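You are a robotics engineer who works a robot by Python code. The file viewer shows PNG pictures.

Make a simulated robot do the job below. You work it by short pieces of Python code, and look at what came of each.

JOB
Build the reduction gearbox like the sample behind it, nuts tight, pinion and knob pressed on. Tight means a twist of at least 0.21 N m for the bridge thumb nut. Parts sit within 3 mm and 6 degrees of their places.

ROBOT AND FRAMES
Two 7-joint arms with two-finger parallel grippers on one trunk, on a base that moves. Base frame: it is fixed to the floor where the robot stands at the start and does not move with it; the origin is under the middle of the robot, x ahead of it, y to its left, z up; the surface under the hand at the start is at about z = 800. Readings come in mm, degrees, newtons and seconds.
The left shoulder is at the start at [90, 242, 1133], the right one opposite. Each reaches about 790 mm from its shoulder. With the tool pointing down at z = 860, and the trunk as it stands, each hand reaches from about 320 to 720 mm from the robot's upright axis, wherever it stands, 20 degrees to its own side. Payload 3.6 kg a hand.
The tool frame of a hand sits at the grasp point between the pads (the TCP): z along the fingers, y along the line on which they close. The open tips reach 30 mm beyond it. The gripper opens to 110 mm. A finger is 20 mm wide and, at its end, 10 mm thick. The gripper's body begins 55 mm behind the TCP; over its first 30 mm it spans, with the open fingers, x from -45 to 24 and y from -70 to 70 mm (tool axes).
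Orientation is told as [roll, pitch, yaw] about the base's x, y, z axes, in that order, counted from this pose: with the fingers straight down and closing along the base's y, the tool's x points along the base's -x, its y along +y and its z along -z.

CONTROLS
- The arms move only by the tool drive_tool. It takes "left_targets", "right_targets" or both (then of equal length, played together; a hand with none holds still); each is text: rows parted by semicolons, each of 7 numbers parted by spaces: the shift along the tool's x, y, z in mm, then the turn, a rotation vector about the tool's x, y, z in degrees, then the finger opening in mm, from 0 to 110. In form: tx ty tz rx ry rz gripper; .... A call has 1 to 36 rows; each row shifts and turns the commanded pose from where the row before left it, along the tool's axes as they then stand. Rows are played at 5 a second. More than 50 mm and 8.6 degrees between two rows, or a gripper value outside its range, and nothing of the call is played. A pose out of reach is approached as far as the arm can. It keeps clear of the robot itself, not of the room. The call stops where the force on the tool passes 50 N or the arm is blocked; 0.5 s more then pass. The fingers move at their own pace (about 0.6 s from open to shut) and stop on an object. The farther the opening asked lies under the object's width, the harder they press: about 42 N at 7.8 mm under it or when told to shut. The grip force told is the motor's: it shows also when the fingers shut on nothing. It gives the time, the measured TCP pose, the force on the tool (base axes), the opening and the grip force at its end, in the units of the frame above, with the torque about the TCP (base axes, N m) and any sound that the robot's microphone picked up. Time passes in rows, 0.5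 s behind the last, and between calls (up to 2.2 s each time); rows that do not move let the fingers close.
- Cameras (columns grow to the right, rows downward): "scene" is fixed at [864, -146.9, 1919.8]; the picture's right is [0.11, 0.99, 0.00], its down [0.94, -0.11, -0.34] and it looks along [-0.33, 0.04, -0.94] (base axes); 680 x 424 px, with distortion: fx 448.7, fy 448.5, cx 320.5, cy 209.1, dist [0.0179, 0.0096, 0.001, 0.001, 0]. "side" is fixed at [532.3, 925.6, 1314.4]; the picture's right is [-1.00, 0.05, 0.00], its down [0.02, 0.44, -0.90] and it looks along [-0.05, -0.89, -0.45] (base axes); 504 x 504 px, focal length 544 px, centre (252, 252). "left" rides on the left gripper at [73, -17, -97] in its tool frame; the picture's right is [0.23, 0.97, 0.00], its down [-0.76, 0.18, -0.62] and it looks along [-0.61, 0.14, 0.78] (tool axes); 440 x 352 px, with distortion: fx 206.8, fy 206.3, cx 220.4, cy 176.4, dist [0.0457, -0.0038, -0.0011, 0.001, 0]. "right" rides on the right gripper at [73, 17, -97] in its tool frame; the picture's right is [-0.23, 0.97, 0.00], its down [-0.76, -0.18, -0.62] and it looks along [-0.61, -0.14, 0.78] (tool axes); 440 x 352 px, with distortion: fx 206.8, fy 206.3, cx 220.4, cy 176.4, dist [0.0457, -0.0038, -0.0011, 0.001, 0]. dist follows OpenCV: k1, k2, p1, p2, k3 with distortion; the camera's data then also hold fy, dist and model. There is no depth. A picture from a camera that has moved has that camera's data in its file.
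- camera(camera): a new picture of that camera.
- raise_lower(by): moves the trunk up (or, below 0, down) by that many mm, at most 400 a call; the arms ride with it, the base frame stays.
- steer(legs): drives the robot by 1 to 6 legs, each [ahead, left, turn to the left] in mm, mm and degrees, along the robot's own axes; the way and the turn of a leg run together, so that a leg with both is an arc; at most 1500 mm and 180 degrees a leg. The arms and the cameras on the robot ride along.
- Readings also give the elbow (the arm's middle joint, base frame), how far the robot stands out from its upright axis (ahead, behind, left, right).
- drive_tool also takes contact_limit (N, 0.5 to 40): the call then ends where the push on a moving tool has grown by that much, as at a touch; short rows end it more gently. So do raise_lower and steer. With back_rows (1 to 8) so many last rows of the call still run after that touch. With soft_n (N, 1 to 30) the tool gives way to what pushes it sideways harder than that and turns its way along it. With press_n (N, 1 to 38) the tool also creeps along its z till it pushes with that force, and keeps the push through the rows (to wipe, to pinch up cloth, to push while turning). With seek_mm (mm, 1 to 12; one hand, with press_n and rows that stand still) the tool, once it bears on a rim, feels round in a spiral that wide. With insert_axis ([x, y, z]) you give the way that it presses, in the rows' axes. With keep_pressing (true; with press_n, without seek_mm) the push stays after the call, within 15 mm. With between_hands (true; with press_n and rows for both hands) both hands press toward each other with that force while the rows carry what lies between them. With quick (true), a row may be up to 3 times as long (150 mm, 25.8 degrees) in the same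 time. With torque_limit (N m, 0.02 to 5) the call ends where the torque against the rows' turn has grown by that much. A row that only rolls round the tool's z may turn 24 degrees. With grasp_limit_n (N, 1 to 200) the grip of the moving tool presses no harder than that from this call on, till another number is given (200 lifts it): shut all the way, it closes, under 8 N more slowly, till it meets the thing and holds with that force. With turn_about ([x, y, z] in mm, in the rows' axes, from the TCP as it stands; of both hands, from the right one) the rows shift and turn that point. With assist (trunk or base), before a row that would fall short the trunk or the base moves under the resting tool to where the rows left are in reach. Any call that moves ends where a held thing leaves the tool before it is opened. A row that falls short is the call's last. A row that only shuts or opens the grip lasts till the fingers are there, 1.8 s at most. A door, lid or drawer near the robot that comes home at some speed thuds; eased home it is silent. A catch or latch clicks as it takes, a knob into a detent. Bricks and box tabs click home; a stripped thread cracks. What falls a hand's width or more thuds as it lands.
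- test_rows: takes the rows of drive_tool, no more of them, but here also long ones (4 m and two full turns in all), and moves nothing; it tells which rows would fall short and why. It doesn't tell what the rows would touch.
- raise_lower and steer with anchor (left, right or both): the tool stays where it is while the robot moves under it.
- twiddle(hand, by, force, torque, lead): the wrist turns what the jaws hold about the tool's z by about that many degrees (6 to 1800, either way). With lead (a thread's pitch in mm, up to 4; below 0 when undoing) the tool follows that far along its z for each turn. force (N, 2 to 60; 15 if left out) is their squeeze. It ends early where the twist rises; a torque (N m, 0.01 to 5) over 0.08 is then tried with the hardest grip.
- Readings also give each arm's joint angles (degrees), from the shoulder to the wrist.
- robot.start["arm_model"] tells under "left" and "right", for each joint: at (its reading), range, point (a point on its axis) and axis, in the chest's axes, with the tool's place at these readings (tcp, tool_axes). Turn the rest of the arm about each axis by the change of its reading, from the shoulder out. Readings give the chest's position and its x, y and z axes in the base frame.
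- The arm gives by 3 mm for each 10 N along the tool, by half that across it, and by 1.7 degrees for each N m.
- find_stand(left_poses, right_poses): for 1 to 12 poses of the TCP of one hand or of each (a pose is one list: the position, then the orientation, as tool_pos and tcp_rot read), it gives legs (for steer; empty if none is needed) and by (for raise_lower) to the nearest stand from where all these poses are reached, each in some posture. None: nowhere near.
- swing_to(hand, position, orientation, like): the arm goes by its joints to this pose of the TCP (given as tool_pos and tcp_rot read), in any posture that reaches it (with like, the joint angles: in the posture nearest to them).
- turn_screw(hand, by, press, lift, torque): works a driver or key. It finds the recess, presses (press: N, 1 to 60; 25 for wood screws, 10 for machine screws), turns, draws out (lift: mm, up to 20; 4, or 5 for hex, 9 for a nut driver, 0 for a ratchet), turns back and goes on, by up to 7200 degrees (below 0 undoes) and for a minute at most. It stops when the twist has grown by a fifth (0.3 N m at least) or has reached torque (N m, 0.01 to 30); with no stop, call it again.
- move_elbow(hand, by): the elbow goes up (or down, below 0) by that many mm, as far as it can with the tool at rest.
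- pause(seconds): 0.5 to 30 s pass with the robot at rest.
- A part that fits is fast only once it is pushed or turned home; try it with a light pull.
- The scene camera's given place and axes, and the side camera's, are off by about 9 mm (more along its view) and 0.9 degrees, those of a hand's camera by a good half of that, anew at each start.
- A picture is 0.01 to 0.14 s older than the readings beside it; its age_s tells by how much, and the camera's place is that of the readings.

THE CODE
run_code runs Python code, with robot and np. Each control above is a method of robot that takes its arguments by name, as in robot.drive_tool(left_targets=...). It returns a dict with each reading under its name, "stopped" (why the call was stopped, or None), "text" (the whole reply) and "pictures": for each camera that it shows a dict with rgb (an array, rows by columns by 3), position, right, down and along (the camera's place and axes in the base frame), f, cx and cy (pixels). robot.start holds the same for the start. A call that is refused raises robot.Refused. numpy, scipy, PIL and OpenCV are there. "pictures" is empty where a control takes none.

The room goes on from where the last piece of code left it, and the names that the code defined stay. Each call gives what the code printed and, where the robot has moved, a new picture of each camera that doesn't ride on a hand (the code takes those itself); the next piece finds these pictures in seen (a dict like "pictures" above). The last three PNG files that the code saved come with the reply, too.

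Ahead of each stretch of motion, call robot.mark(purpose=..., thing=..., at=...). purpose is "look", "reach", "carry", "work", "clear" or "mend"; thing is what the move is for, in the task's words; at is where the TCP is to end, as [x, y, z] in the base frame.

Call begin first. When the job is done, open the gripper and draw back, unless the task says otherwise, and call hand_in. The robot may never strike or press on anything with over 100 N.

Request:
begin()

```text
The code runs in /workdir/runs/start0.
t: 0.0
left_tool_pos: [450.2, 151.4, 1100.2]
left_tcp_rot: [0.0, 0.0, 0.0]
left_wrist_force: [0.3, -0.1, 0.3]
left_torque: [-0.01, -0.01, 0.02]
left_opening: 109.8
left_grasp_force: 0.1
left_joint angles: [129.8, 37.6, -96.2, 107.2, 153.4, -115.7, 107.9]
left_elbow: [320.9, 410.4, 1258.6]
right_tool_pos: [437.2, -183.9, 1111.0]
right_tcp_rot: [0.1, 0.0, 0.0]
right_wrist_force: [-0.5, -0.5, -0.6]
right_torque: [0.0, 0.04, -0.04]
right_opening: 110.0
right_grasp_force: 0.0
right_joint angles: [131.3, 43.9, -95.1, 110.7, -105.0, 119.9, -153.4]
right_elbow: [303.9, -436.9, 1255.2]
trunk travel left (down, up): [-250.0, 513.0]
robot x, y, heading: [-0.2, -2.3, 0.1]
stands out: [506.0, 277.0, 473.0, 501.0]
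chest position: [71.5, -0.3, 1136.7]
chest axes: [[0.9805, 0.0, -0.1965], [0.0, 1.0, 0.0], [0.1965, 0.0, 0.9805]]
at 0 s; pictures: scene, side
```

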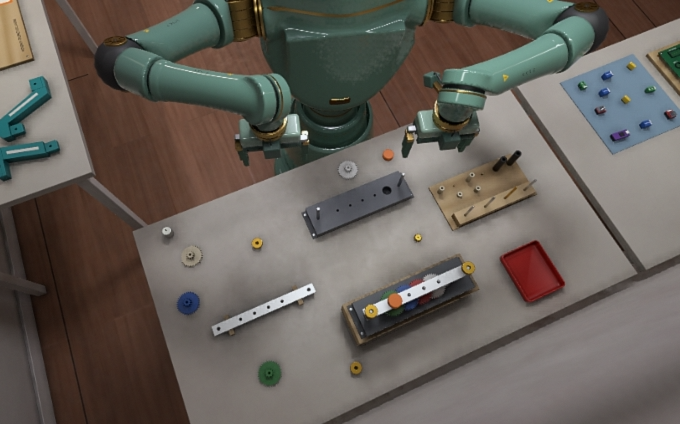

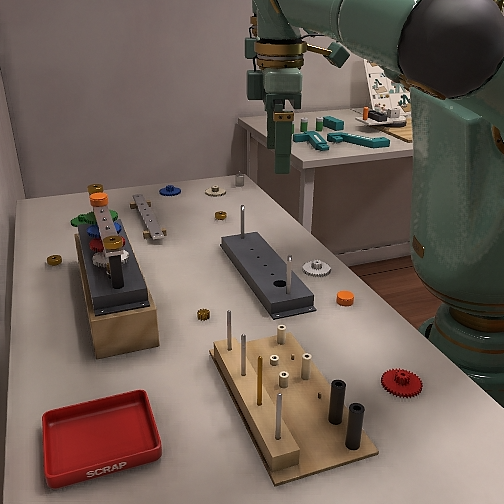

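```python
from PIL import Image
import cv2, os
print(os.getcwd())
print(robot.start.keys())
print({k:(v if k!='rgb' else v.shape) for k,v in robot.start['pictures']['scene'].items()})
print(robot.start['arm_model'])
P={}
for c in ['scene','side','left','right']:
    r=robot.camera(camera=c)
    P[c]=r['pictures'][c]
    print(c,{k:(v if k!='rgb' else v.shape) for k,v in P[c].items()})
def save(img,name,scale=1,box=None):
    im=Image.fromarray(np.asarray(img).astype(np.uint8))
    if box: im=im.crop(box)
    if scale!=1: im=im.resize((int(im.width*scale),int(im.height*scale)),Image.BICUBIC)
    im.save(name)
save(P['scene']['rgb'],'a.png',3,(130,120,600,424))
save(P['left']['rgb'],'b.png',3)
save(P['right']['rgb'],'c.png',3)
```

```text
/workdir/runs/start0
dict_keys(['stopped', 'text', 't', 'left_tool_pos', 'left_tcp_rot', 'left_wrist_force', 'left_torque', 'left_opening', 'left_grasp_force', 'left_joint angles', 'left_elbow', 'right_tool_pos', 'right_tcp_rot', 'right_wrist_force', 'right_torque', 'right_opening', 'right_grasp_force', 'right_joint angles', 'right_elbow', 'trunk travel left (down, up)', 'robot x, y, heading', 'stands out', 'chest position', 'chest axes', 'pictures', 'arm_model'])
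{'position': array([ 864. , -146.9, 1919.8]), 'right': array([0.1125, 0.9937, 0.    ]), 'down': array([ 0.9355, -0.1059, -0.337 ]), 'along': array([-0.3349,  0.0379, -0.9415]), 'f': 448.7, 'cx': 320.5, 'cy': 209.1, 'fy': 448.5, 'dist': array([0.0179, 0.0096, 0.001 , 0.001 , 0.    ]), 'model': 'radial', 'age_s': 0.043, 'rgb': (424, 680, 3)}
{'left': {'at': [129.83, 37.62, -96.15, 107.21, 153.35, -115.68, 107.86], 'range': [[-66.0, 170.0], [-23.0, 147.0], [-147.0, 147.0], [2.0, 144.0], [-164.0, 164.0], [-164.0, 164.0], [-172.0, 172.0]], 'point': [[19.3, 173.7, 0.2], [19.3, 241.7, 0.2], [76.2, 298.9, 47.7], [224.6, 409.2, 167.5], [276.6, 333.4, 197.4], [341.4, 150.7, 225.4], [352.2, 150.7, 171.5]], 'axis': [[0.0, -1.0, 0.0], [-0.6409, 0.0, 0.7676], [-0.608, -0.6104, -0.5077], [0.587, 0.0849, -0.8051], [-0.3307, 0.9329, -0.1427], [-0.9067, 0.265, 0.3282], [-0.1968, 0.0001, 0.9805]], 'slides': [False, False, False, False, False, False, False], 'tcp': [378.8, 150.7, 39.1], 'tool_axes': [[-0.9805, -0.0008, -0.1968], [-0.0008, 1.0, -0.0003], [0.1968, -0.0001, -0.9805]]}, 'right': {'at': [131.33, 43.87, -95.14, 110.66, -105.03, 119.9, -153.45], 'range': [[-66.0, 170.0], [-23.0, 147.0], [-147.0, 147.0], [2.0, 144.0], [-164.0, 164.0], [-164.0, 164.0], [-172.0, 172.0]], 'point': [[19.3, -173.7, 0.2], [19.3, -241.7, 0.2], [69.9, -306.6, 44.8], [204.9, -437.0, 160.2], [257.8, -364.0, 195.2], [326.2, -184.6, 233.5], [337.0, -184.6, 179.6]], 'axis': [[0.0, -1.0, 0.0], [0.6608, 0.0, -0.7505], [0.5411, -0.693, 0.4764], [-0.6116, 0.0646, 0.7886], [0.3493, 0.9163, 0.1958], [-0.2817, 0.7743, -0.5666], [0.1962, -0.0002, -0.9806]], 'slides': [False, False, False, False, False, False, False], 'tcp': [363.5, -184.6, 47.2], 'tool_axes': [[-0.9806, -0.0005, -0.1962], [-0.0005, 1.0, -0.0003], [0.1962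, -0.0002, -0.9806]]}}
scene {'position': array([ 864. , -146.9, 1919.8]), 'right': array([0.1125, 0.9937, 0.    ]), 'down': array([ 0.9355, -0.1059, -0.337 ]), 'along': array([-0.3349,  0.0379, -0.9415]), 'f': 448.7, 'cx': 320.5, 'cy': 209.1, 'fy': 448.5, 'dist': array([0.0179, 0.0096, 0.001 , 0.001 , 0.    ]), 'model': 'radial', 'age_s': 0.043, 'rgb': (424, 680, 3)}
side {'position': array([ 532.3,  925.6, 1314.4]), 'right': array([-0.9985,  0.054 ,  0.    ]), 'down': array([ 0.024 ,  0.4445, -0.8955]), 'along': array([-0.0484, -0.8942, -0.4451]), 'f': 543.6, 'cx': 252.0, 'cy': 252.0, 'age_s': 0.045, 'rgb': (504, 504, 3)}
left {'position': array([ 379.1,  133.5, 1196.3]), 'right': array([-0.2282,  0.9737, -0.0023]), 'down': array([0.7612, 0.1799, 0.6231]), 'along': array([ 0.6071,  0.1405, -0.7822]), 'f': 206.8, 'cx': 220.4, 'cy': 176.4, 'fy': 206.3, 'dist': array([ 0.0457, -0.0038, -0.0011,  0.001 ,  0.    ]), 'model': 'radial', 'age_s': 0.046, 'rgb': (352, 440, 3)}
right {'position': array([ 363.7, -167.5, 1207.9]), 'right': array([ 0.2266,  0.974 , -0.0017]), 'down': array([ 0.7627, -0.1764,  0.6222]), 'along': array([ 0.6057, -0.1422, -0.7829]), 'f': 206.8, 'cx': 220.4, 'cy': 176.4, 'fy': 206.3, 'dist': array([ 0.0457, -0.0038, -0.0011,  0.001 ,  0.    ]), 'model': 'radial', 'age_s': 0.045, 'rgb': (352, 440, 3)}
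at 0 s; pictures: a.png, b.png, c.png
```

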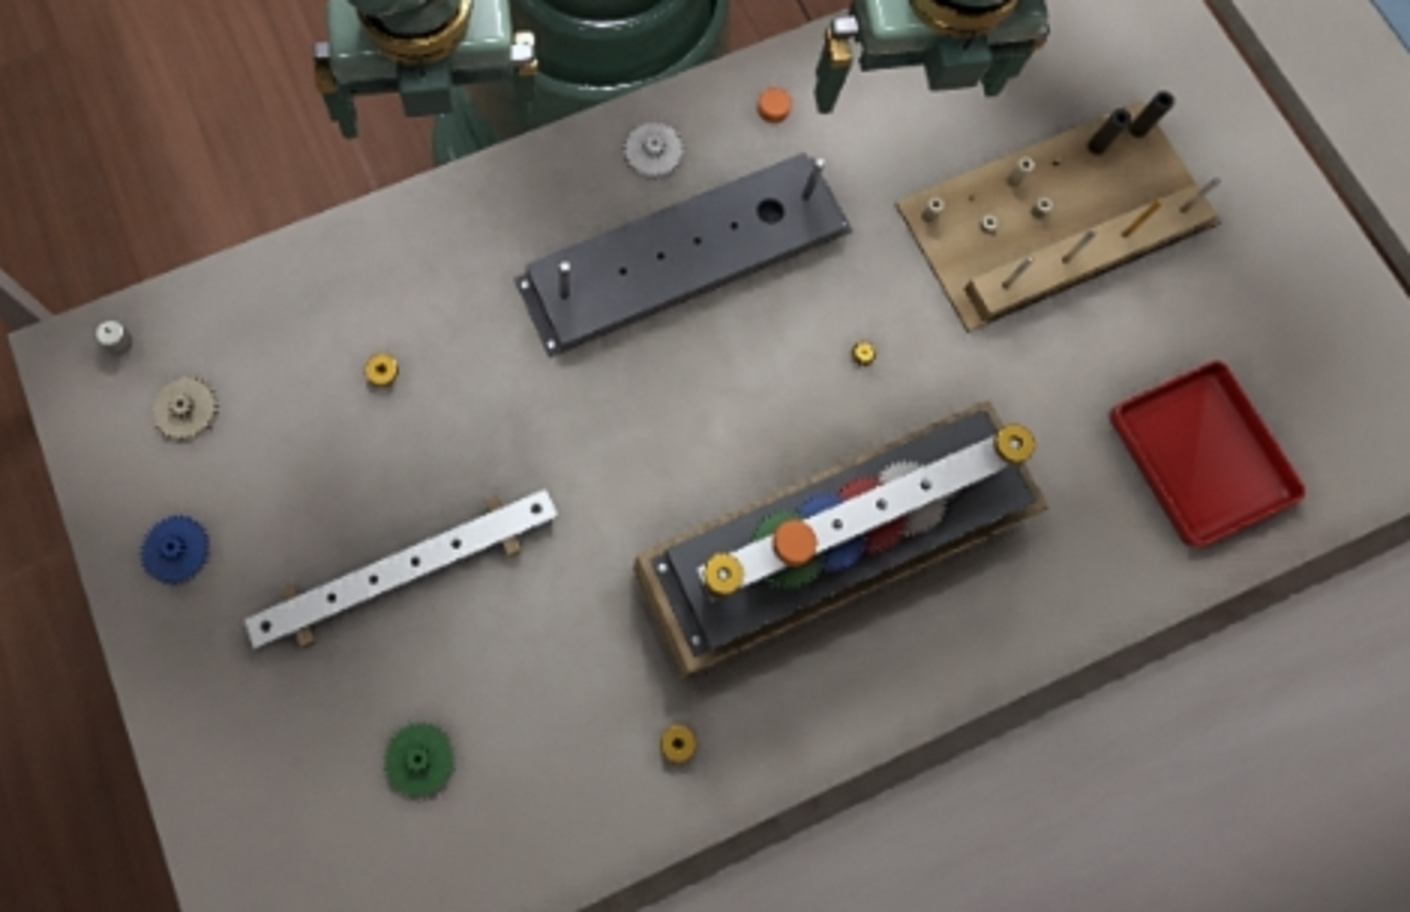

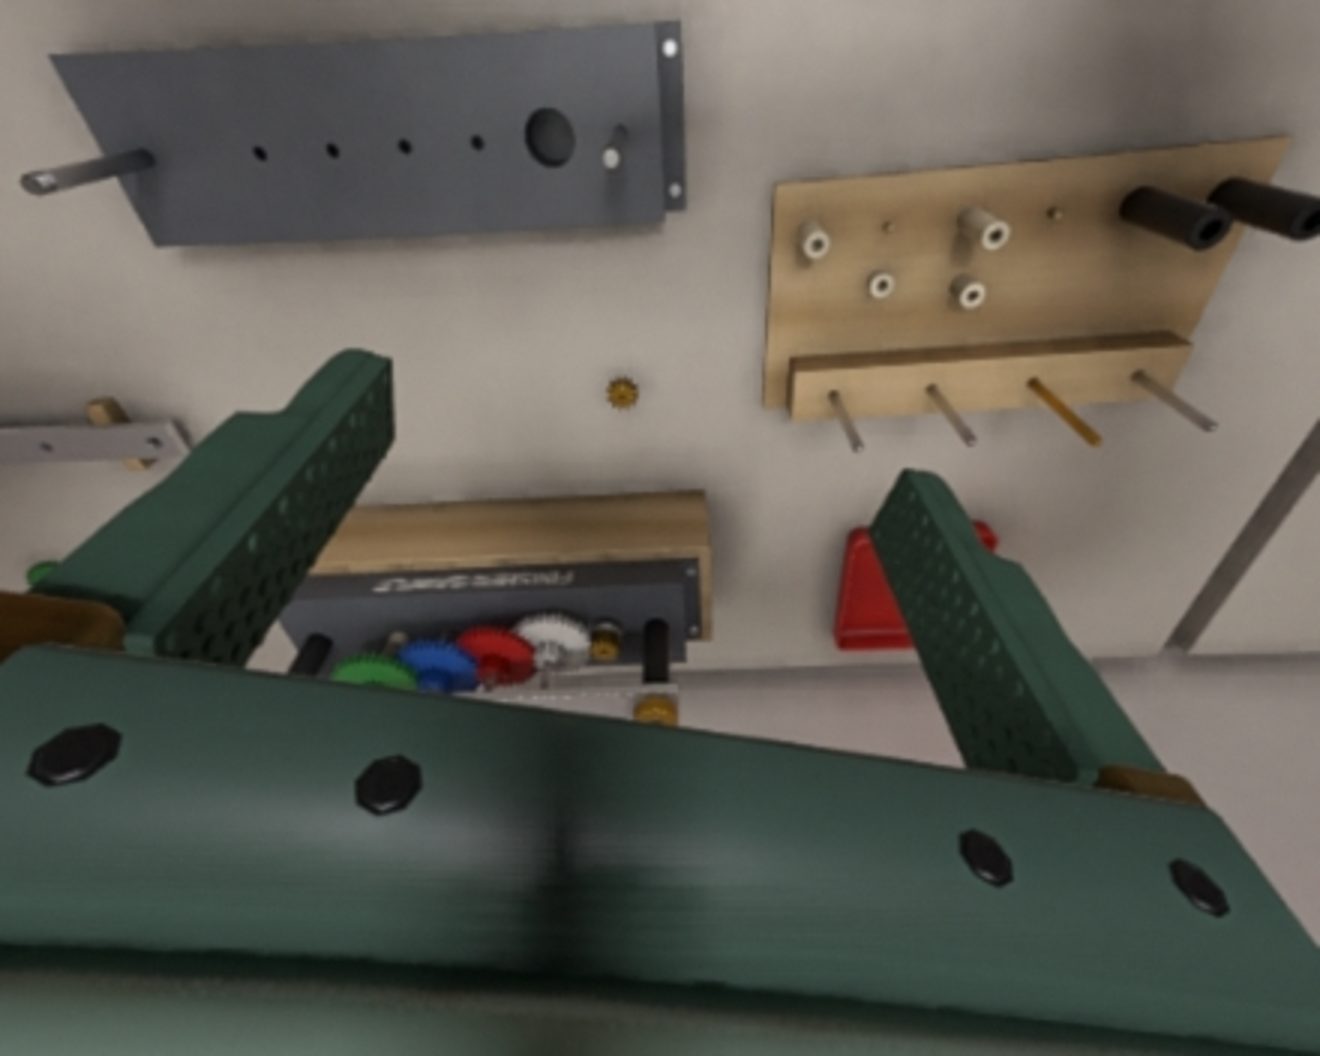

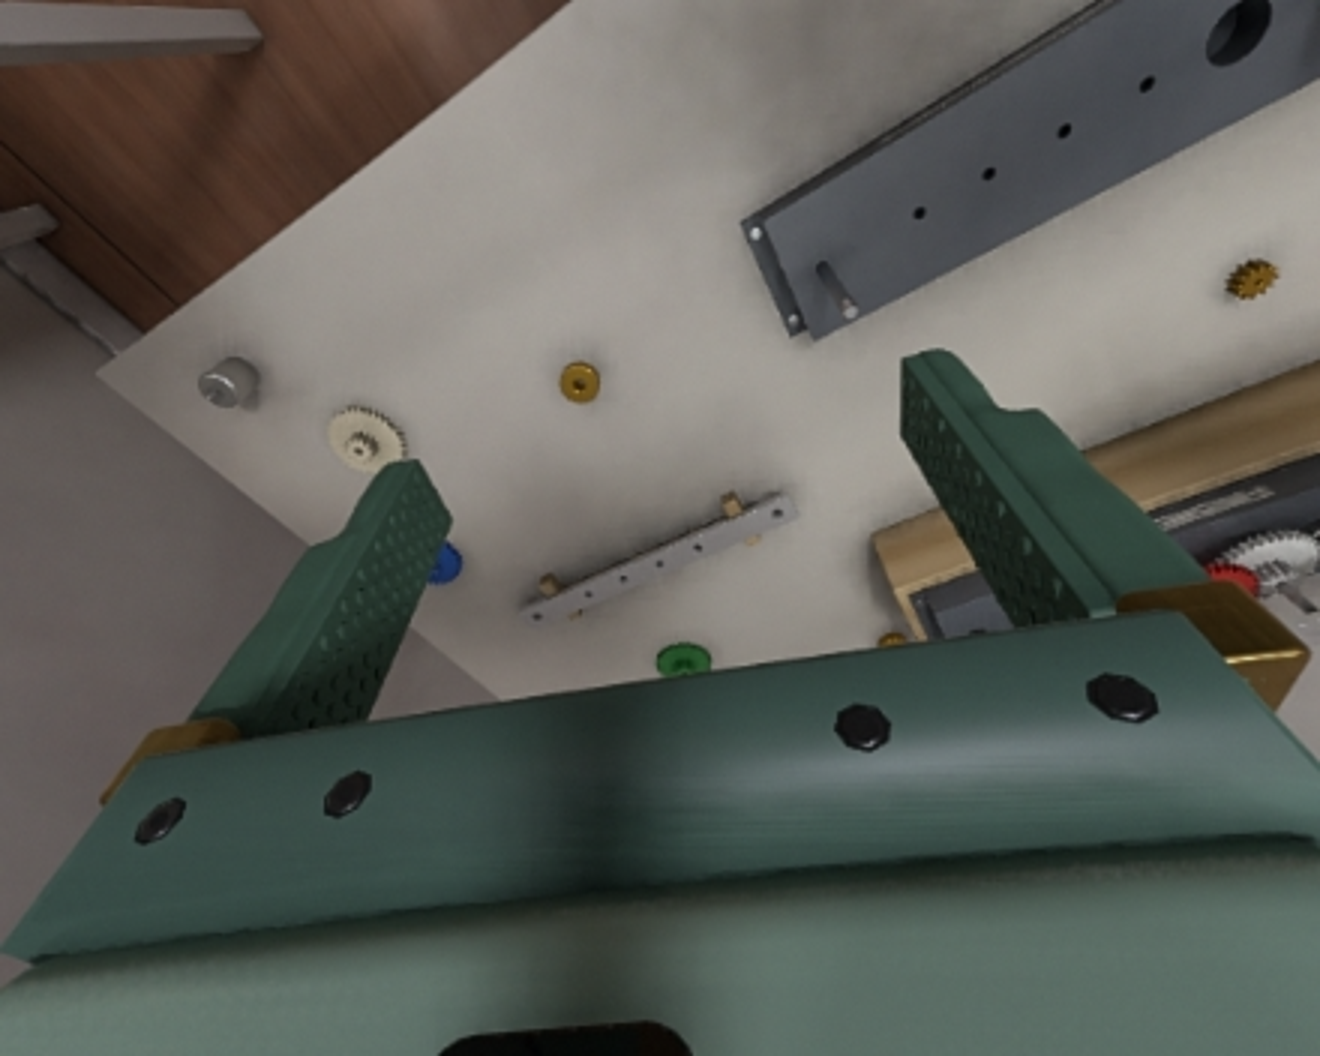

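```python
save(P['side']['rgb'],'a.png',6,(30,160,260,380))
save(P['side']['rgb'],'b.png',5,(180,260,440,500))
save(P['scene']['rgb'],'c.png',8,(330,240,490,360))
```

```text
at 0 s; pictures: a.png, b.png, c.png
```

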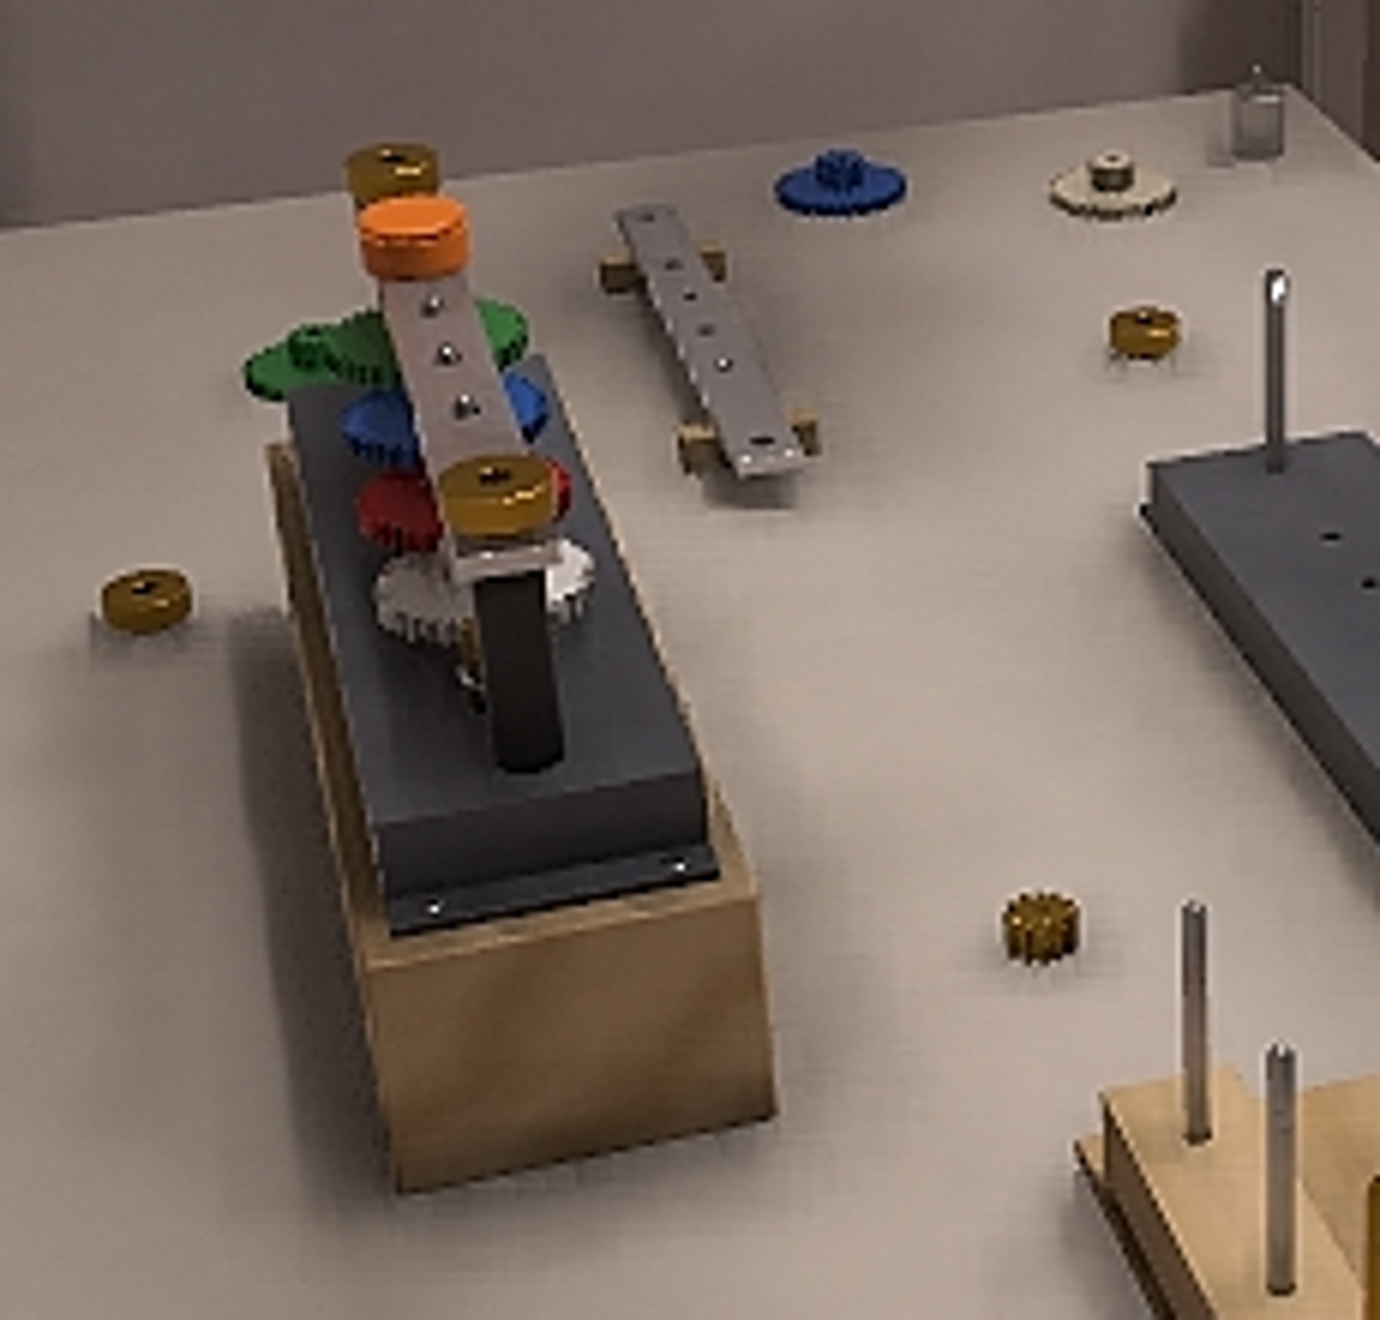

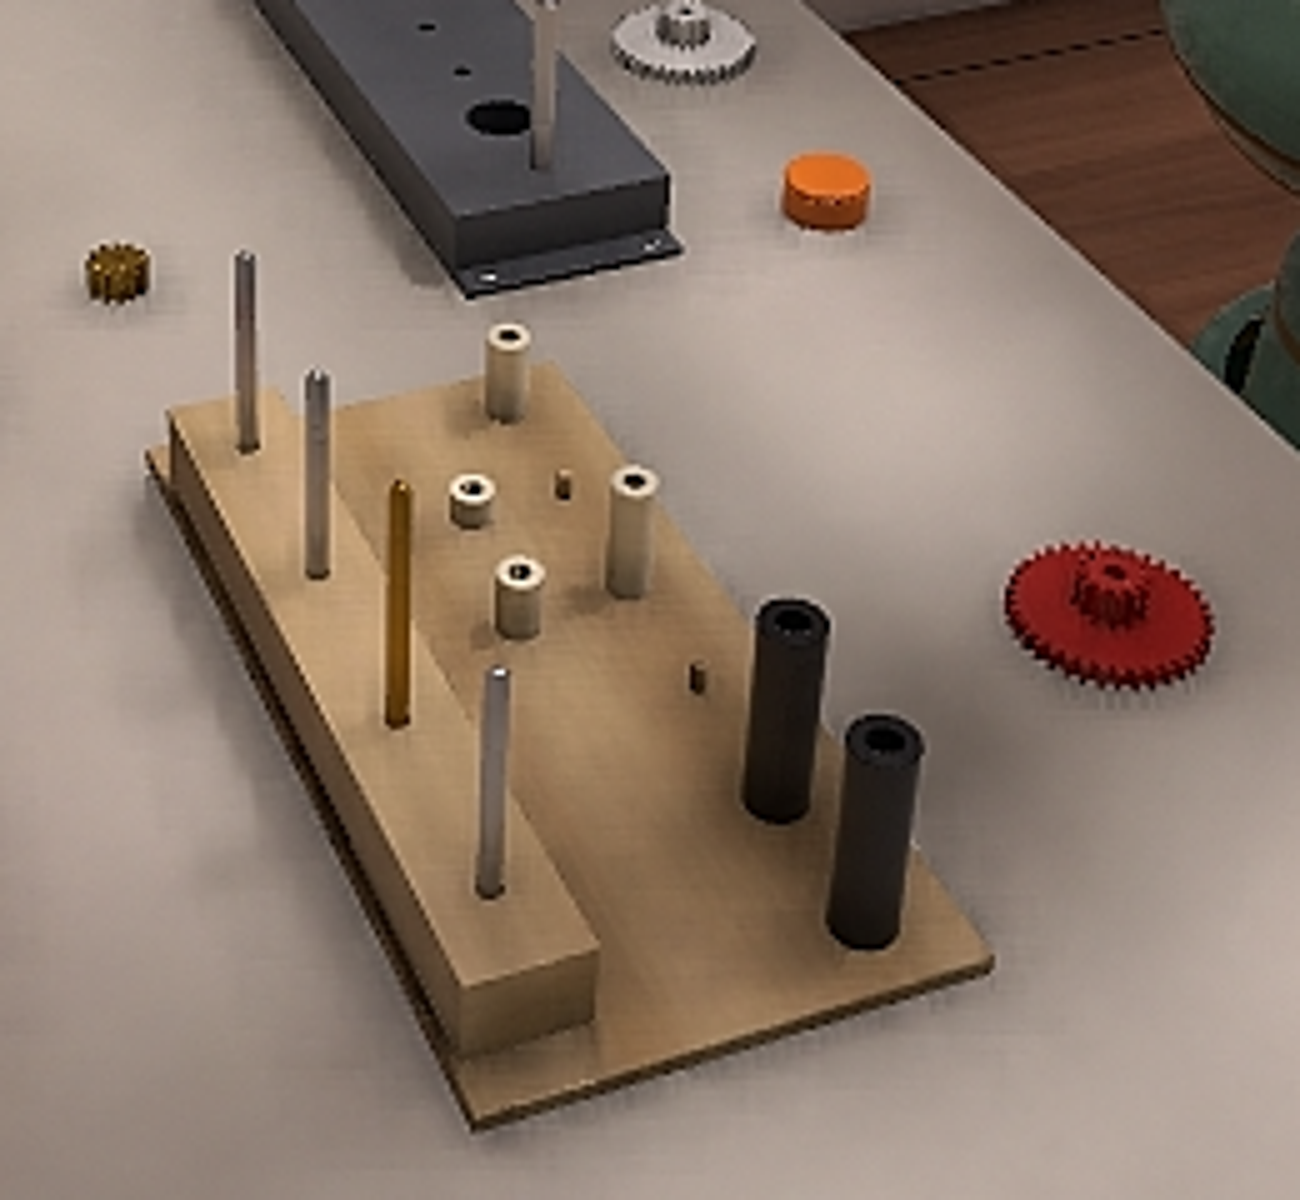

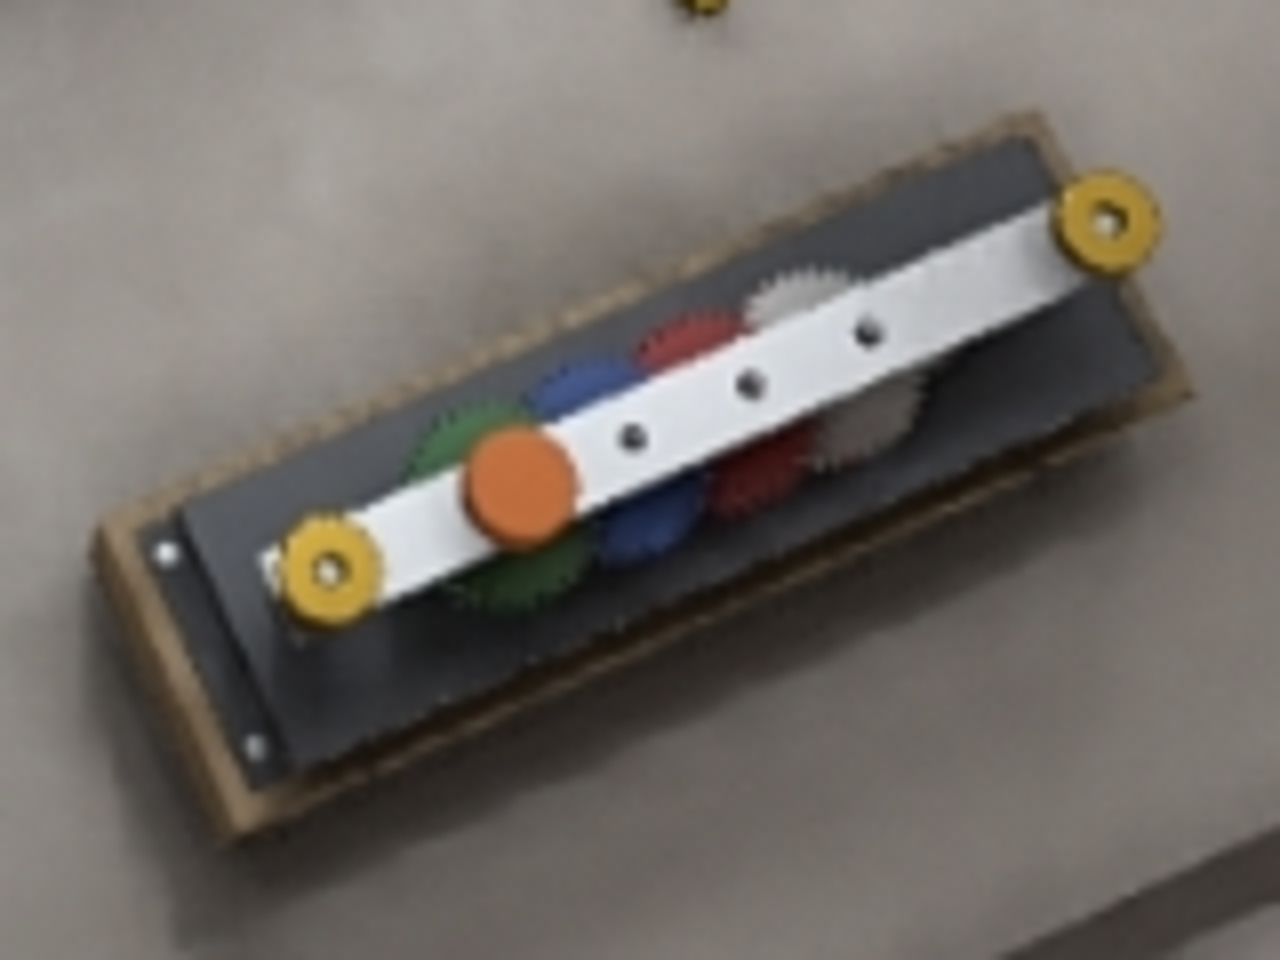

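```python
from scipy.spatial.transform import Rotation as Rot
np.set_printoptions(precision=2,suppress=True,linewidth=160)
def camR(c):
    R=np.array([c['right'],c['down'],c['along']],float)
    u,s,vt=np.linalg.svd(R); return u@vt
def camK(c): return np.array([[c['f'],0,c['cx']],[0,c.get('fy',c['f']),c['cy']],[0,0,1.]])
def camD(c): return np.array(c.get('dist',np.zeros(5)),float)
def proj(c,X):
    X=np.atleast_2d(np.array(X,float))
    Y=(X-c['position'])@camR(c).T
    x=Y[:,0]/Y[:,2]; y=Y[:,1]/Y[:,2]
    k1,k2,p1,p2,k3=camD(c); r2=x*x+y*y
    rad=1+k1*r2+k2*r2**2+k3*r2**3
    xd=x*rad+2*p1*x*y+p2*(r2+2*x*x); yd=y*rad+p1*(r2+2*y*y)+2*p2*x*y
    return np.stack([c['f']*xd+c['cx'],c.get('fy',c['f'])*yd+c['cy']],1)
def ray(c,uv):
    uv=np.array(uv,float).reshape(-1,1,2)
    n=cv2.undistortPointsIter(uv,camK(c),camD(c),None,None,(cv2.TERM_CRITERIA_COUNT|cv2.TERM_CRITERIA_EPS,50,1e-10)).reshape(-1,2)
    d=np.c_[n,np.ones(len(n))]@camR(c)
    return d/np.linalg.norm(d,axis=1)[:,None]
def onz(c,uv,z):
    d=ray(c,uv); t=(z-c['position'][2])/d[:,2]
    return (c['position']+d*t[:,None]).squeeze()
def tri(obs):
    A=np.zeros((3,3));b=np.zeros(3)
    for c,uv in obs:
        d=ray(c,uv)[0]; M=np.eye(3)-np.outer(d,d); A+=M; b+=M@c['position']
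    X=np.linalg.solve(A,b)
    return X,[np.round(proj(c,X)[0]-uv,1) for c,uv in obs]
S=P['scene']
def sc(x,y): return (130+x/3,120+y/3)
pts={'motor':(111,335,830),'beige':(181,404,815),'blue':(172,547,815),'green':(417,760,815),'white':(654,145,815),'knob':(774,102,812),'nut1':(381,369,810),'nut2':(678,743,810),'pinion':(864,352,810),
'br0':(266,626,815),'br1':(331,597,815),'br2':(373,579,815),'br3':(415,561,815),'br4':(456,543,815),'br5':(536,508,815),
'stud0':(564,295,820),'h1':(623,271,820),'h2':(660,256,820),'h3':(697,241,820),'h4':(734,226,820),'mot':(770,210,820),'stud1':(808,196,820),
'tc0':(10,335,800),'s1':(1009,286,820),'s2':(1067,260,820),'s3':(1127,234,820),'s4':(1185,209,820),'post1':(1097,148,805),'post2':(1139,130,805),'sampnut0':(724,574,960),'sampnut1':(1015,442,960)}
for k,(x,y,z) in pts.items(): print(k,onz(S,sc(x,y),z))
print('red',onz(P['side'],(180+1110/5,260+600/5),810))
```

```text
motor [ 492.81 -495.85  830.  ]
beige [ 555.26 -442.2   815.  ]
blue [ 673.59 -451.01  815.  ]
green [ 857.29 -265.79  815.  ]
white [363.04 -15.41 815.  ]
knob [331.26  99.55 812.  ]
nut1 [ 542.48 -273.95  810.  ]
nut2 [867.66 -64.39 810.  ]
pinion [573.8  137.62 810.  ]
br0 [ 744.34 -377.63  815.  ]
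br1 [ 727.8  -325.24  815.  ]
br2 [ 717.54 -290.99  815.  ]
br3 [ 707.17 -256.41  815.  ]
br4 [ 696.6  -222.32  815.  ]
br5 [ 675.76 -154.88  815.  ]
stud0 [ 497.28 -111.89  820.  ]
h1 [481.22 -58.65 820.  ]
h2 [471.08 -24.92 820.  ]
h3 [460.87   9.06 820.  ]
h4 [450.57  43.31 820.  ]
mot [439.16  77.09 820.  ]
stud1 [429.74 112.57 820.  ]
tc0 [ 472.66 -592.    800.  ]
s1 [532.06 269.75 820.  ]
s2 [514.25 324.7  820.  ]
s3 [496.41 382.01 820.  ]
s4 [479.06 437.98 820.  ]
post1 [406.74 383.31 805.  ]
post2 [393.46 425.27 805.  ]
sampnut0 [760.89 -28.01 960.  ]
sampnut1 [691.54 194.51 960.  ]
red [287.57 329.96 810.  ]
at 0 s; pictures: none, as the robot has not moved
```

```python
from PIL import ImageDraw
def zoom(img,box,scale,grid=10,marks=None,gain=1.0,gamma=1.0):
    a=np.asarray(img).astype(float)
    a=np.clip(255*(a/255*gain)**gamma,0,255).astype(np.uint8)
    box=tuple(int(round(b)) for b in box)
    im=Image.fromarray(a).crop(box)
    im=im.resize((int(im.width*scale),int(im.height*scale)),Image.BICUBIC)
    d=ImageDraw.Draw(im)
    if grid:
        for x in range((box[0]//grid+1)*grid,box[2],grid):
            X=(x-box[0])*scale; d.line([(X,0),(X,8)],fill=(255,255,0)); d.text((X+2,8),str(x),fill=(255,255,0))
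        for y in range((box[1]//grid+1)*grid,box[3],grid):
            Y=(y-box[1])*scale; d.line([(0,Y),(8,Y)],fill=(255,255,0)); d.text((10,Y-5),str(y),fill=(255,255,0))
    if marks is not None:
        for m in marks:
            X=(m[0]-box[0])*scale; Y=(m[1]-box[1])*scale
            d.ellipse([X-1.5,Y-1.5,X+1.5,Y+1.5],fill=(255,0,255))
    return im
zoom(P['left']['rgb'],(90,170,250,250),8,gamma=0.7).save('a.png')
zoom(P['right']['rgb'],(370,140,440,220),10,gamma=0.7).save('b.png')
L=[[532,270,890,0,0,17],[479,438,890,0,0,17],[393,425,860,0,0,17],[288,330,832,0,0,17],[331,100,832,0,0,17],[363,-15,832,0,0,17],[574,138,832,0,0,17],[481,-58,900,0,0,17],[497,-112,900,0,0,17]]
Rr=[[493,-496,840,0,0,0],[673,-451,832,0,0,0],[857,-266,832,0,0,0],[868,-64,832,0,0,0],[542,-274,832,0,0,0],[710,-266,840,0,0,0],[439,77,850,0,0,17]]
for nm,l,r in [('L',L,None),('R',None,Rr),('both',L,Rr)]:
    kw={}
    if l: kw['left_poses']=l
    if r: kw['right_poses']=r
    try: print(nm,robot.find_stand(**kw))
    except Exception as e: print(nm,e)
for p in Rr: print(p,robot.find_stand(right_poses=[p])['text'])
for p in L: print(p,robot.find_stand(left_poses=[p])['text'])
```

```text
L {'stopped': None, 'text': 'legs: [[0.0, -75.0, 0.0]]\nby: 0.0', 'legs': [[0.0, -75.0, 0.0]], 'by': 0.0, 'pictures': {}}
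R {'stopped': None, 'text': 'legs: [[225.0, -75.0, 0.0], [0.0, 0.0, 60.0]]\nby: 100.0', 'legs': [[225.0, -75.0, 0.0], [0.0, 0.0, 60.0]], 'by': 100.0, 'pictures': {}}
both {'stopped': None, 'text': 'legs: None\nby: None', 'legs': None, 'by': None, 'pictures': {}}
[493, -496, 840, 0, 0, 0] legs: []
by: -100.0
[673, -451, 832, 0, 0, 0] legs: [[150.0, -75.0, 0.0]]
by: 0.0
[857, -266, 832, 0, 0, 0] legs: [[225.0, -75.0, 0.0], [0.0, 0.0, 30.0]]
by: 0.0
[868, -64, 832, 0, 0, 0] legs: [[225.0, -75.0, 0.0], [0.0, 0.0, 30.0]]
by: 0.0
[542, -274, 832, 0, 0, 0] legs: []
by: 0.0
[710, -266, 840, 0, 0, 0] legs: [[150.0, 0.0, 0.0]]
by: 0.0
[439, 77, 850, 0, 0, 17] legs: [[0.0, 75.0, 0.0]]
by: 0.0
[532, 270, 890, 0, 0, 17] legs: []
by: 0.0
[479, 438, 890, 0, 0, 17] legs: []
by: 0.0
[393, 425, 860, 0, 0, 17] legs: []
by: 0.0
[288, 330, 832, 0, 0, 17] legs: []
by: 0.0
[331, 100, 832, 0, 0, 17] legs: []
by: 0.0
[363, -15, 832, 0, 0, 17] legs: []
by: 0.0
[574, 138, 832, 0, 0, 17] legs: []
by: -100.0
[481, -58, 900, 0, 0, 17] legs: []
by: -100.0
[497, -112, 900, 0, 0, 17] legs: [[0.0, 0.0, -15.0]]
by: 0.0
at 0 s; pictures: scene, side, a.png, b.png
```

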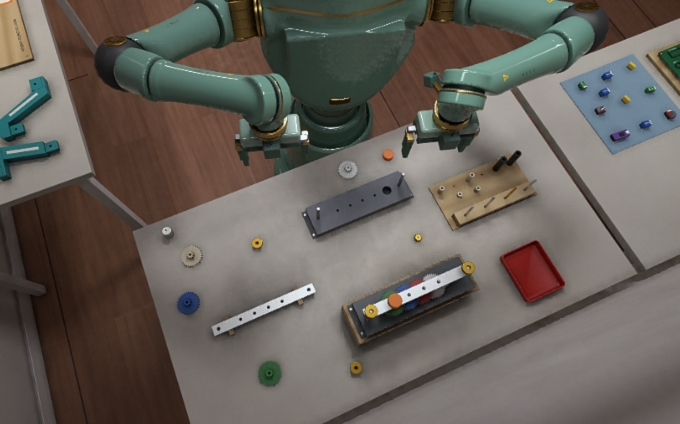

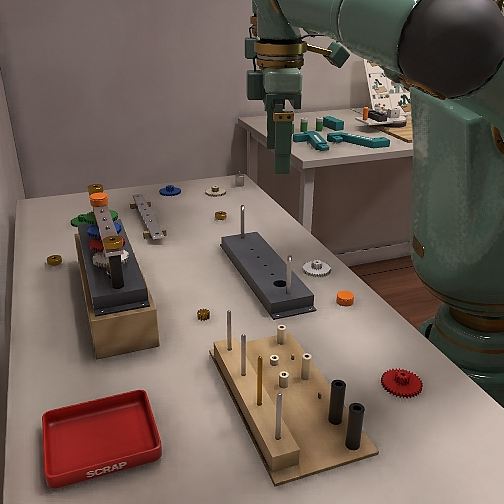

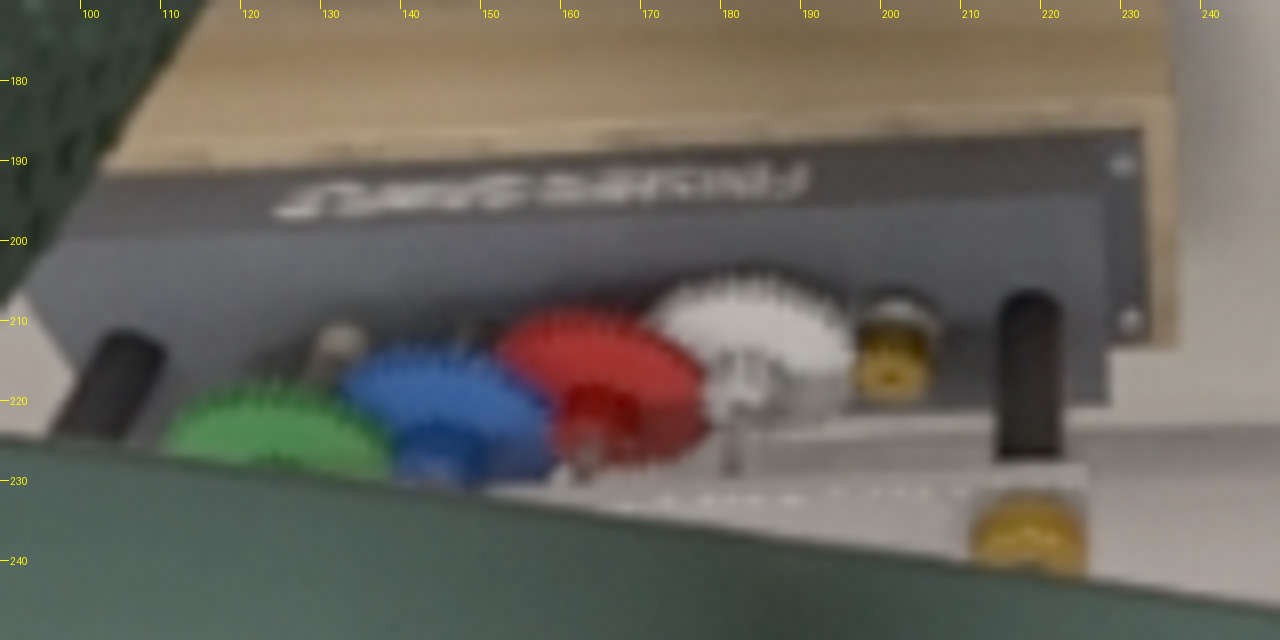

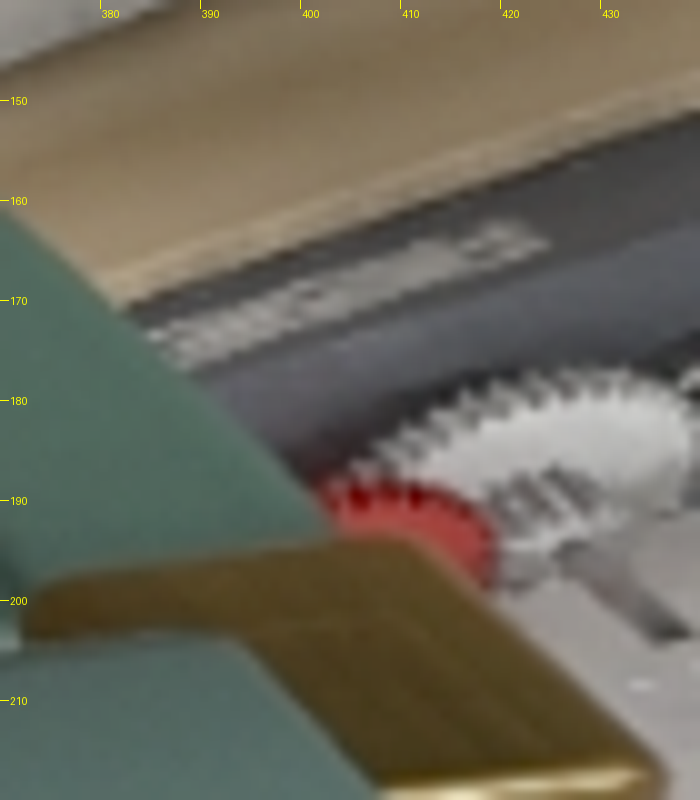

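```python
from scipy.optimize import least_squares
R0=np.diag([-1.,1,-1])
def RPY(r): return Rot.from_euler('xyz',r,degrees=True).as_matrix()@R0
def toRPY(R): return Rot.from_matrix(R@R0).as_euler('xyz',degrees=True)
ST=dict(robot.start)
def upd(r):
    for k,v in r.items():
        if k not in('pictures','text'): ST[k]=v
    return r
def pose(h): return np.array(ST[h+'_tool_pos'],float),RPY(ST[h+'_tcp_rot'])
def rows_from(p,R,seq):
    out=[]
    for (p2,R2,g) in seq:
        t=R.T@(np.array(p2,float)-p); rv=Rot.from_matrix(R.T@R2).as_rotvec(degrees=True)
        out.append('%.3f %.3f %.3f %.3f %.3f %.3f %.2f'%(*t,*rv,g)); p,R=np.array(p2,float),R2
    return '; '.join(out)
def test(h,poses):
    p,R=pose(h)
    return robot.test_rows(**{h+'_targets':rows_from(p,R,[(q[:3],RPY(q[3:6]),50) for q in poses])})['text']
AM=robot.start['arm_model']
def fk(h,q):
    m=AM[h]; R=np.eye(3); t=np.zeros(3); el=None
    for i in range(7):
        a=np.array(m['axis'][i]); a=a/np.linalg.norm(a); pt=np.array(m['point'][i])
        if i==3: el=R@pt+t
        Ri=Rot.from_rotvec(a*np.radians(q[i]-m['at'][i])).as_matrix()
        t=R@(pt-Ri@pt)+t; R=R@Ri
    return R@np.array(m['tcp'])+t, R@np.array(m['tool_axes']).T, el
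Cp=np.array(ST['chest position']); CR=np.array(ST['chest axes']).T
for h in('left','right'):
    p,R,el=fk(h,AM[h]['at']); print(CR@p+Cp,toRPY(CR@R),CR@el+Cp)
print(test('left',[[574,138,832,0,0,17]]))
print(test('left',[[481,-58,900,0,0,17]]))
print(test('right',[[493,-496,840,0,0,0]]))
print(test('right',[[673,-451,832,0,0,0]]))
print(test('right',[[857,-266,832,0,0,0]]))
print(test('right',[[439,77,850,0,0,17]]))
zoom(P['side']['rgb'],(380,130,504,400),4,grid=20,gamma=0.7).save('a.png')
for uv in [(437,312),(420,270),(413,200),(410,260)]: print(uv, ray(P['side'],uv), P['side']['position']+ray(P['side'],uv)[0]*(-925.6/ray(P['side'],uv)[0][1]))
```

```text
[ 450.6  150.4 1100.6] [-0.01 -0.02  0.05] [ 324.63  408.9  1256.8 ]
[ 437.19 -184.9  1111.55] [-0.01  0.02  0.03] [ 303.88 -437.3  1253.51]
every row is in reach
every row is in reach
right hand would fall short: row 1 (row 1: joint 3, 7 at its end (1 is at the shoulder); short by 127.0 mm and 0.0 degrees; another posture of the arm reaches the last pose; with assist the robot looks for a place from which the rows are in reach)
right hand would fall short: row 1 (row 1: joint 7 at its end (1 is at the shoulder); short by 224.0 mm and 0.0 degrees; the last pose is in reach with the trunk moved by -50.0 mm; with assist the robot looks for a place from which the rows are in reach)
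right hand would fall short: row 1 (row 1: joint 7 at its end (1 is at the shoulder); short by 298.0 mm and 0.0 degrees; no clear posture reaches the last pose from here; it does with the base 200.0 mm ahead and 0.0 to the left and the trunk moved by -150.0; with assist the robot looks for a place from which the rows are in reach)
right hand would fall short: row 1 (row 1: the arm would meet the other arm; short by 52.0 mm and 2.0 degrees; the last pose is in reach with the trunk moved by 50.0 mm; with assist the robot looks for a place from which the rows are in reach)
(437, 312) [[-0.36 -0.78 -0.51]] [100.64   0.   705.41]
(420, 270) [[-0.34 -0.82 -0.45]] [150.17   0.   805.07]
(413, 200) [[-0.33 -0.88 -0.34]] [184.04   0.   953.04]
(410, 260) [[-0.32 -0.84 -0.44]] [173.22   0.   827.91]
at 0 s; pictures: scene, side, a.png
```

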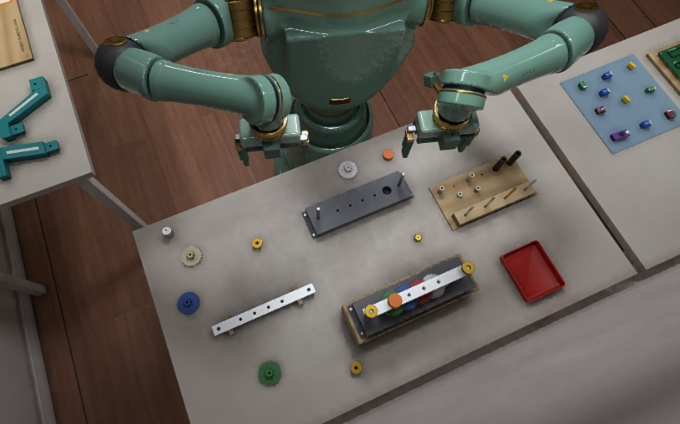

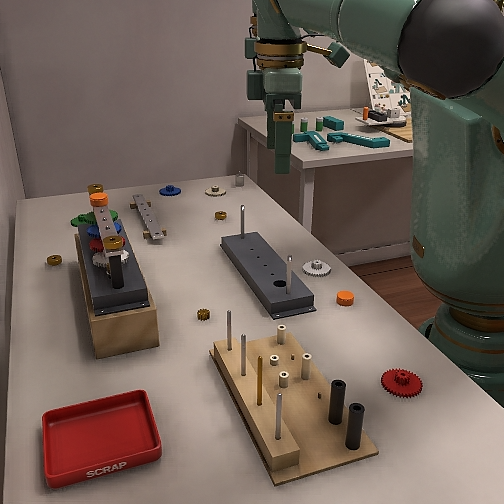

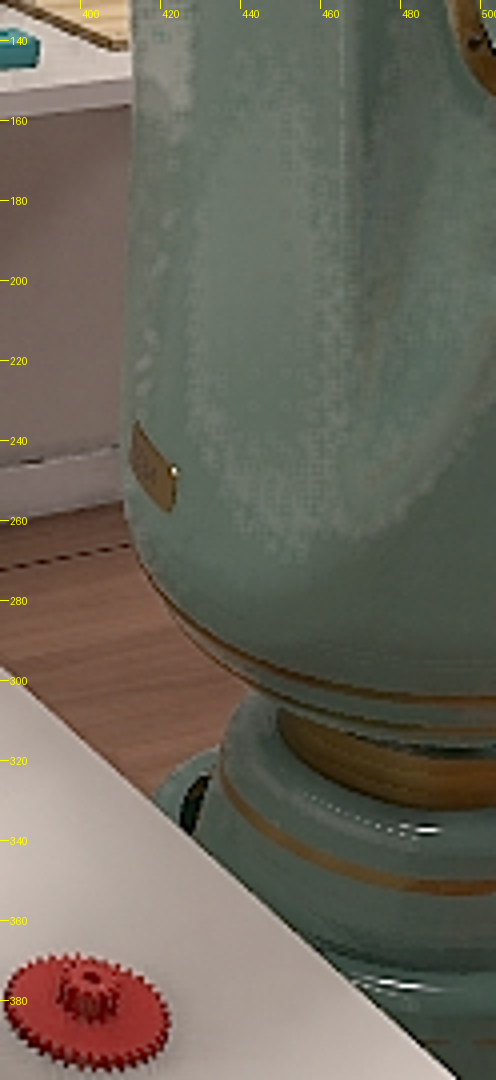

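```python
for x in [640,660,680,700,720,740,760,780,800,830]:
    t=test('left',[[x,242,832,0,0,0]]); print(x,t[-190:])
for z in [900,1000]:
  for x in [680,700,740]:
    t=test('left',[[x,242,z,0,0,0]]); print(x,z,t[-190:])
```

```text
640 every row is in reach
660 every row is in reach
680 every row is in reach
700 the arm is stretched; short by 21.0 mm and 0.0 degrees; the last pose is in reach with the trunk moved by -150.0 mm; with assist the robot looks for a place from which the rows are in reach)
720 the arm is stretched; short by 46.0 mm and 0.0 degrees; the last pose is in reach with the trunk moved by -200.0 mm; with assist the robot looks for a place from which the rows are in reach)
740 the arm is stretched; short by 70.0 mm and 0.0 degrees; the last pose is in reach with the trunk moved by -250.0 mm; with assist the robot looks for a place from which the rows are in reach)
760 the arm is stretched; short by 93.0 mm and 0.0 degrees; the last pose is in reach with the trunk moved by -200.0 mm; with assist the robot looks for a place from which the rows are in reach)
780 he arm is stretched; short by 114.0 mm and 0.0 degrees; the last pose is in reach with the trunk moved by -250.0 mm; with assist the robot looks for a place from which the rows are in reach)
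800 hes the last pose from here; it does with the base 100.0 mm ahead and 0.0 to the left and the trunk moved by -150.0; with assist the robot looks for a place from which the rows are in reach)
830 degrees; no clear posture reaches the last pose from here; it does with the base 200.0 mm ahead and 0.0 to the left; with assist the robot looks for a place from which the rows are in reach)
680 900 every row is in reach
700 900  the arm is stretched; short by 8.0 mm and 0.0 degrees; the last pose is in reach with the trunk moved by -150.0 mm; with assist the robot looks for a place from which the rows are in reach)
740 900 the arm is stretched; short by 57.0 mm and 0.0 degrees; the last pose is in reach with the trunk moved by -150.0 mm; with assist the robot looks for a place from which the rows are in reach)
680 1000 every row is in reach
700 1000 : the arm is stretched; short by 7.0 mm and 0.0 degrees; the last pose is in reach with the trunk moved by -50.0 mm; with assist the robot looks for a place from which the rows are in reach)
740 1000 e 100.0 mm ahead and 0.0 to the left; it does with the tool turned by [0.0, -30.0, 0.0] degrees about the base axes; with assist the robot looks for a place from which the rows are in reach)
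at 0 s; pictures: scene, side
```

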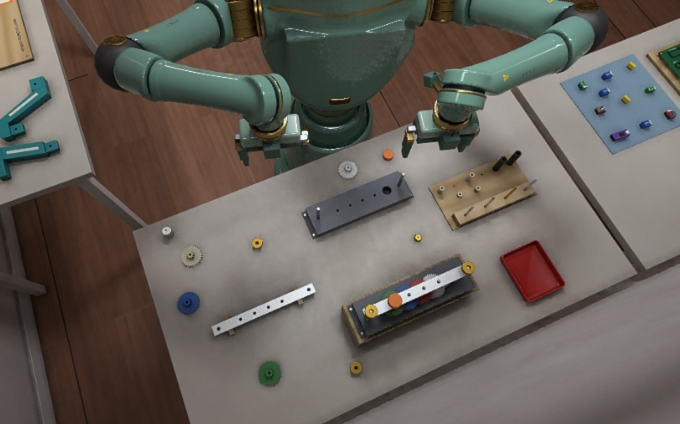

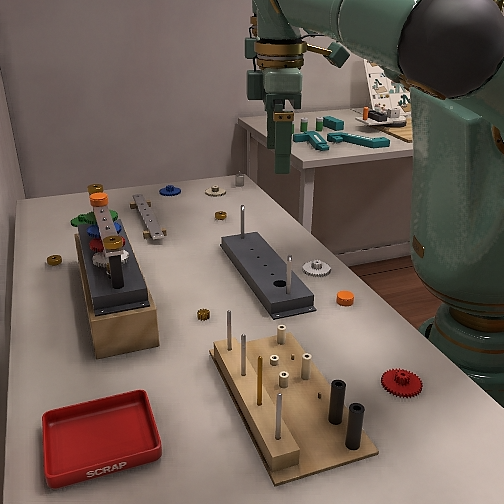

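```python
def grab(c,n=4):
    ims=[]
    for i in range(n):
        r=robot.camera(camera=c); p=r['pictures'][c]; ims.append(p['rgb'].astype(float))
    p=dict(p); p['rgb']=np.mean(ims,0); p['name']=c; p['noise']=np.std(ims,0).mean()
    if c in('left','right'):
        upd(r); p['tp'],p['tR']=pose(c); p['open']=ST.get(c+'_opening')
    return p
r=robot.camera(camera='left'); print(r['text'], r.keys())
V={}
for c in ['scene','side','left','right']:
    V[c+'0']=grab(c,8); print(c,V[c+'0']['noise'],V[c+'0']['position'])
zoom(V['left0']['rgb'],(0,0,240,150),6).save('a.png')
zoom(V['left0']['rgb'],(245,35,440,165),7).save('b.png')
zoom(V['right0']['rgb'],(235,0,440,130),7).save('c.png')
```

```text
taken dict_keys(['stopped', 'text', 'taken', 'pictures'])
scene 0.6902039650349573 [ 864.  -146.9 1919.8]
side 0.6914191149027803 [ 532.3  925.6 1314.4]
left 4.775363903179063 [ 379.1  133.5 1196.3]
right 3.4506163308902704 [ 363.7 -167.5 1207.9]
at 0 s; pictures: a.png, b.png, c.png
```

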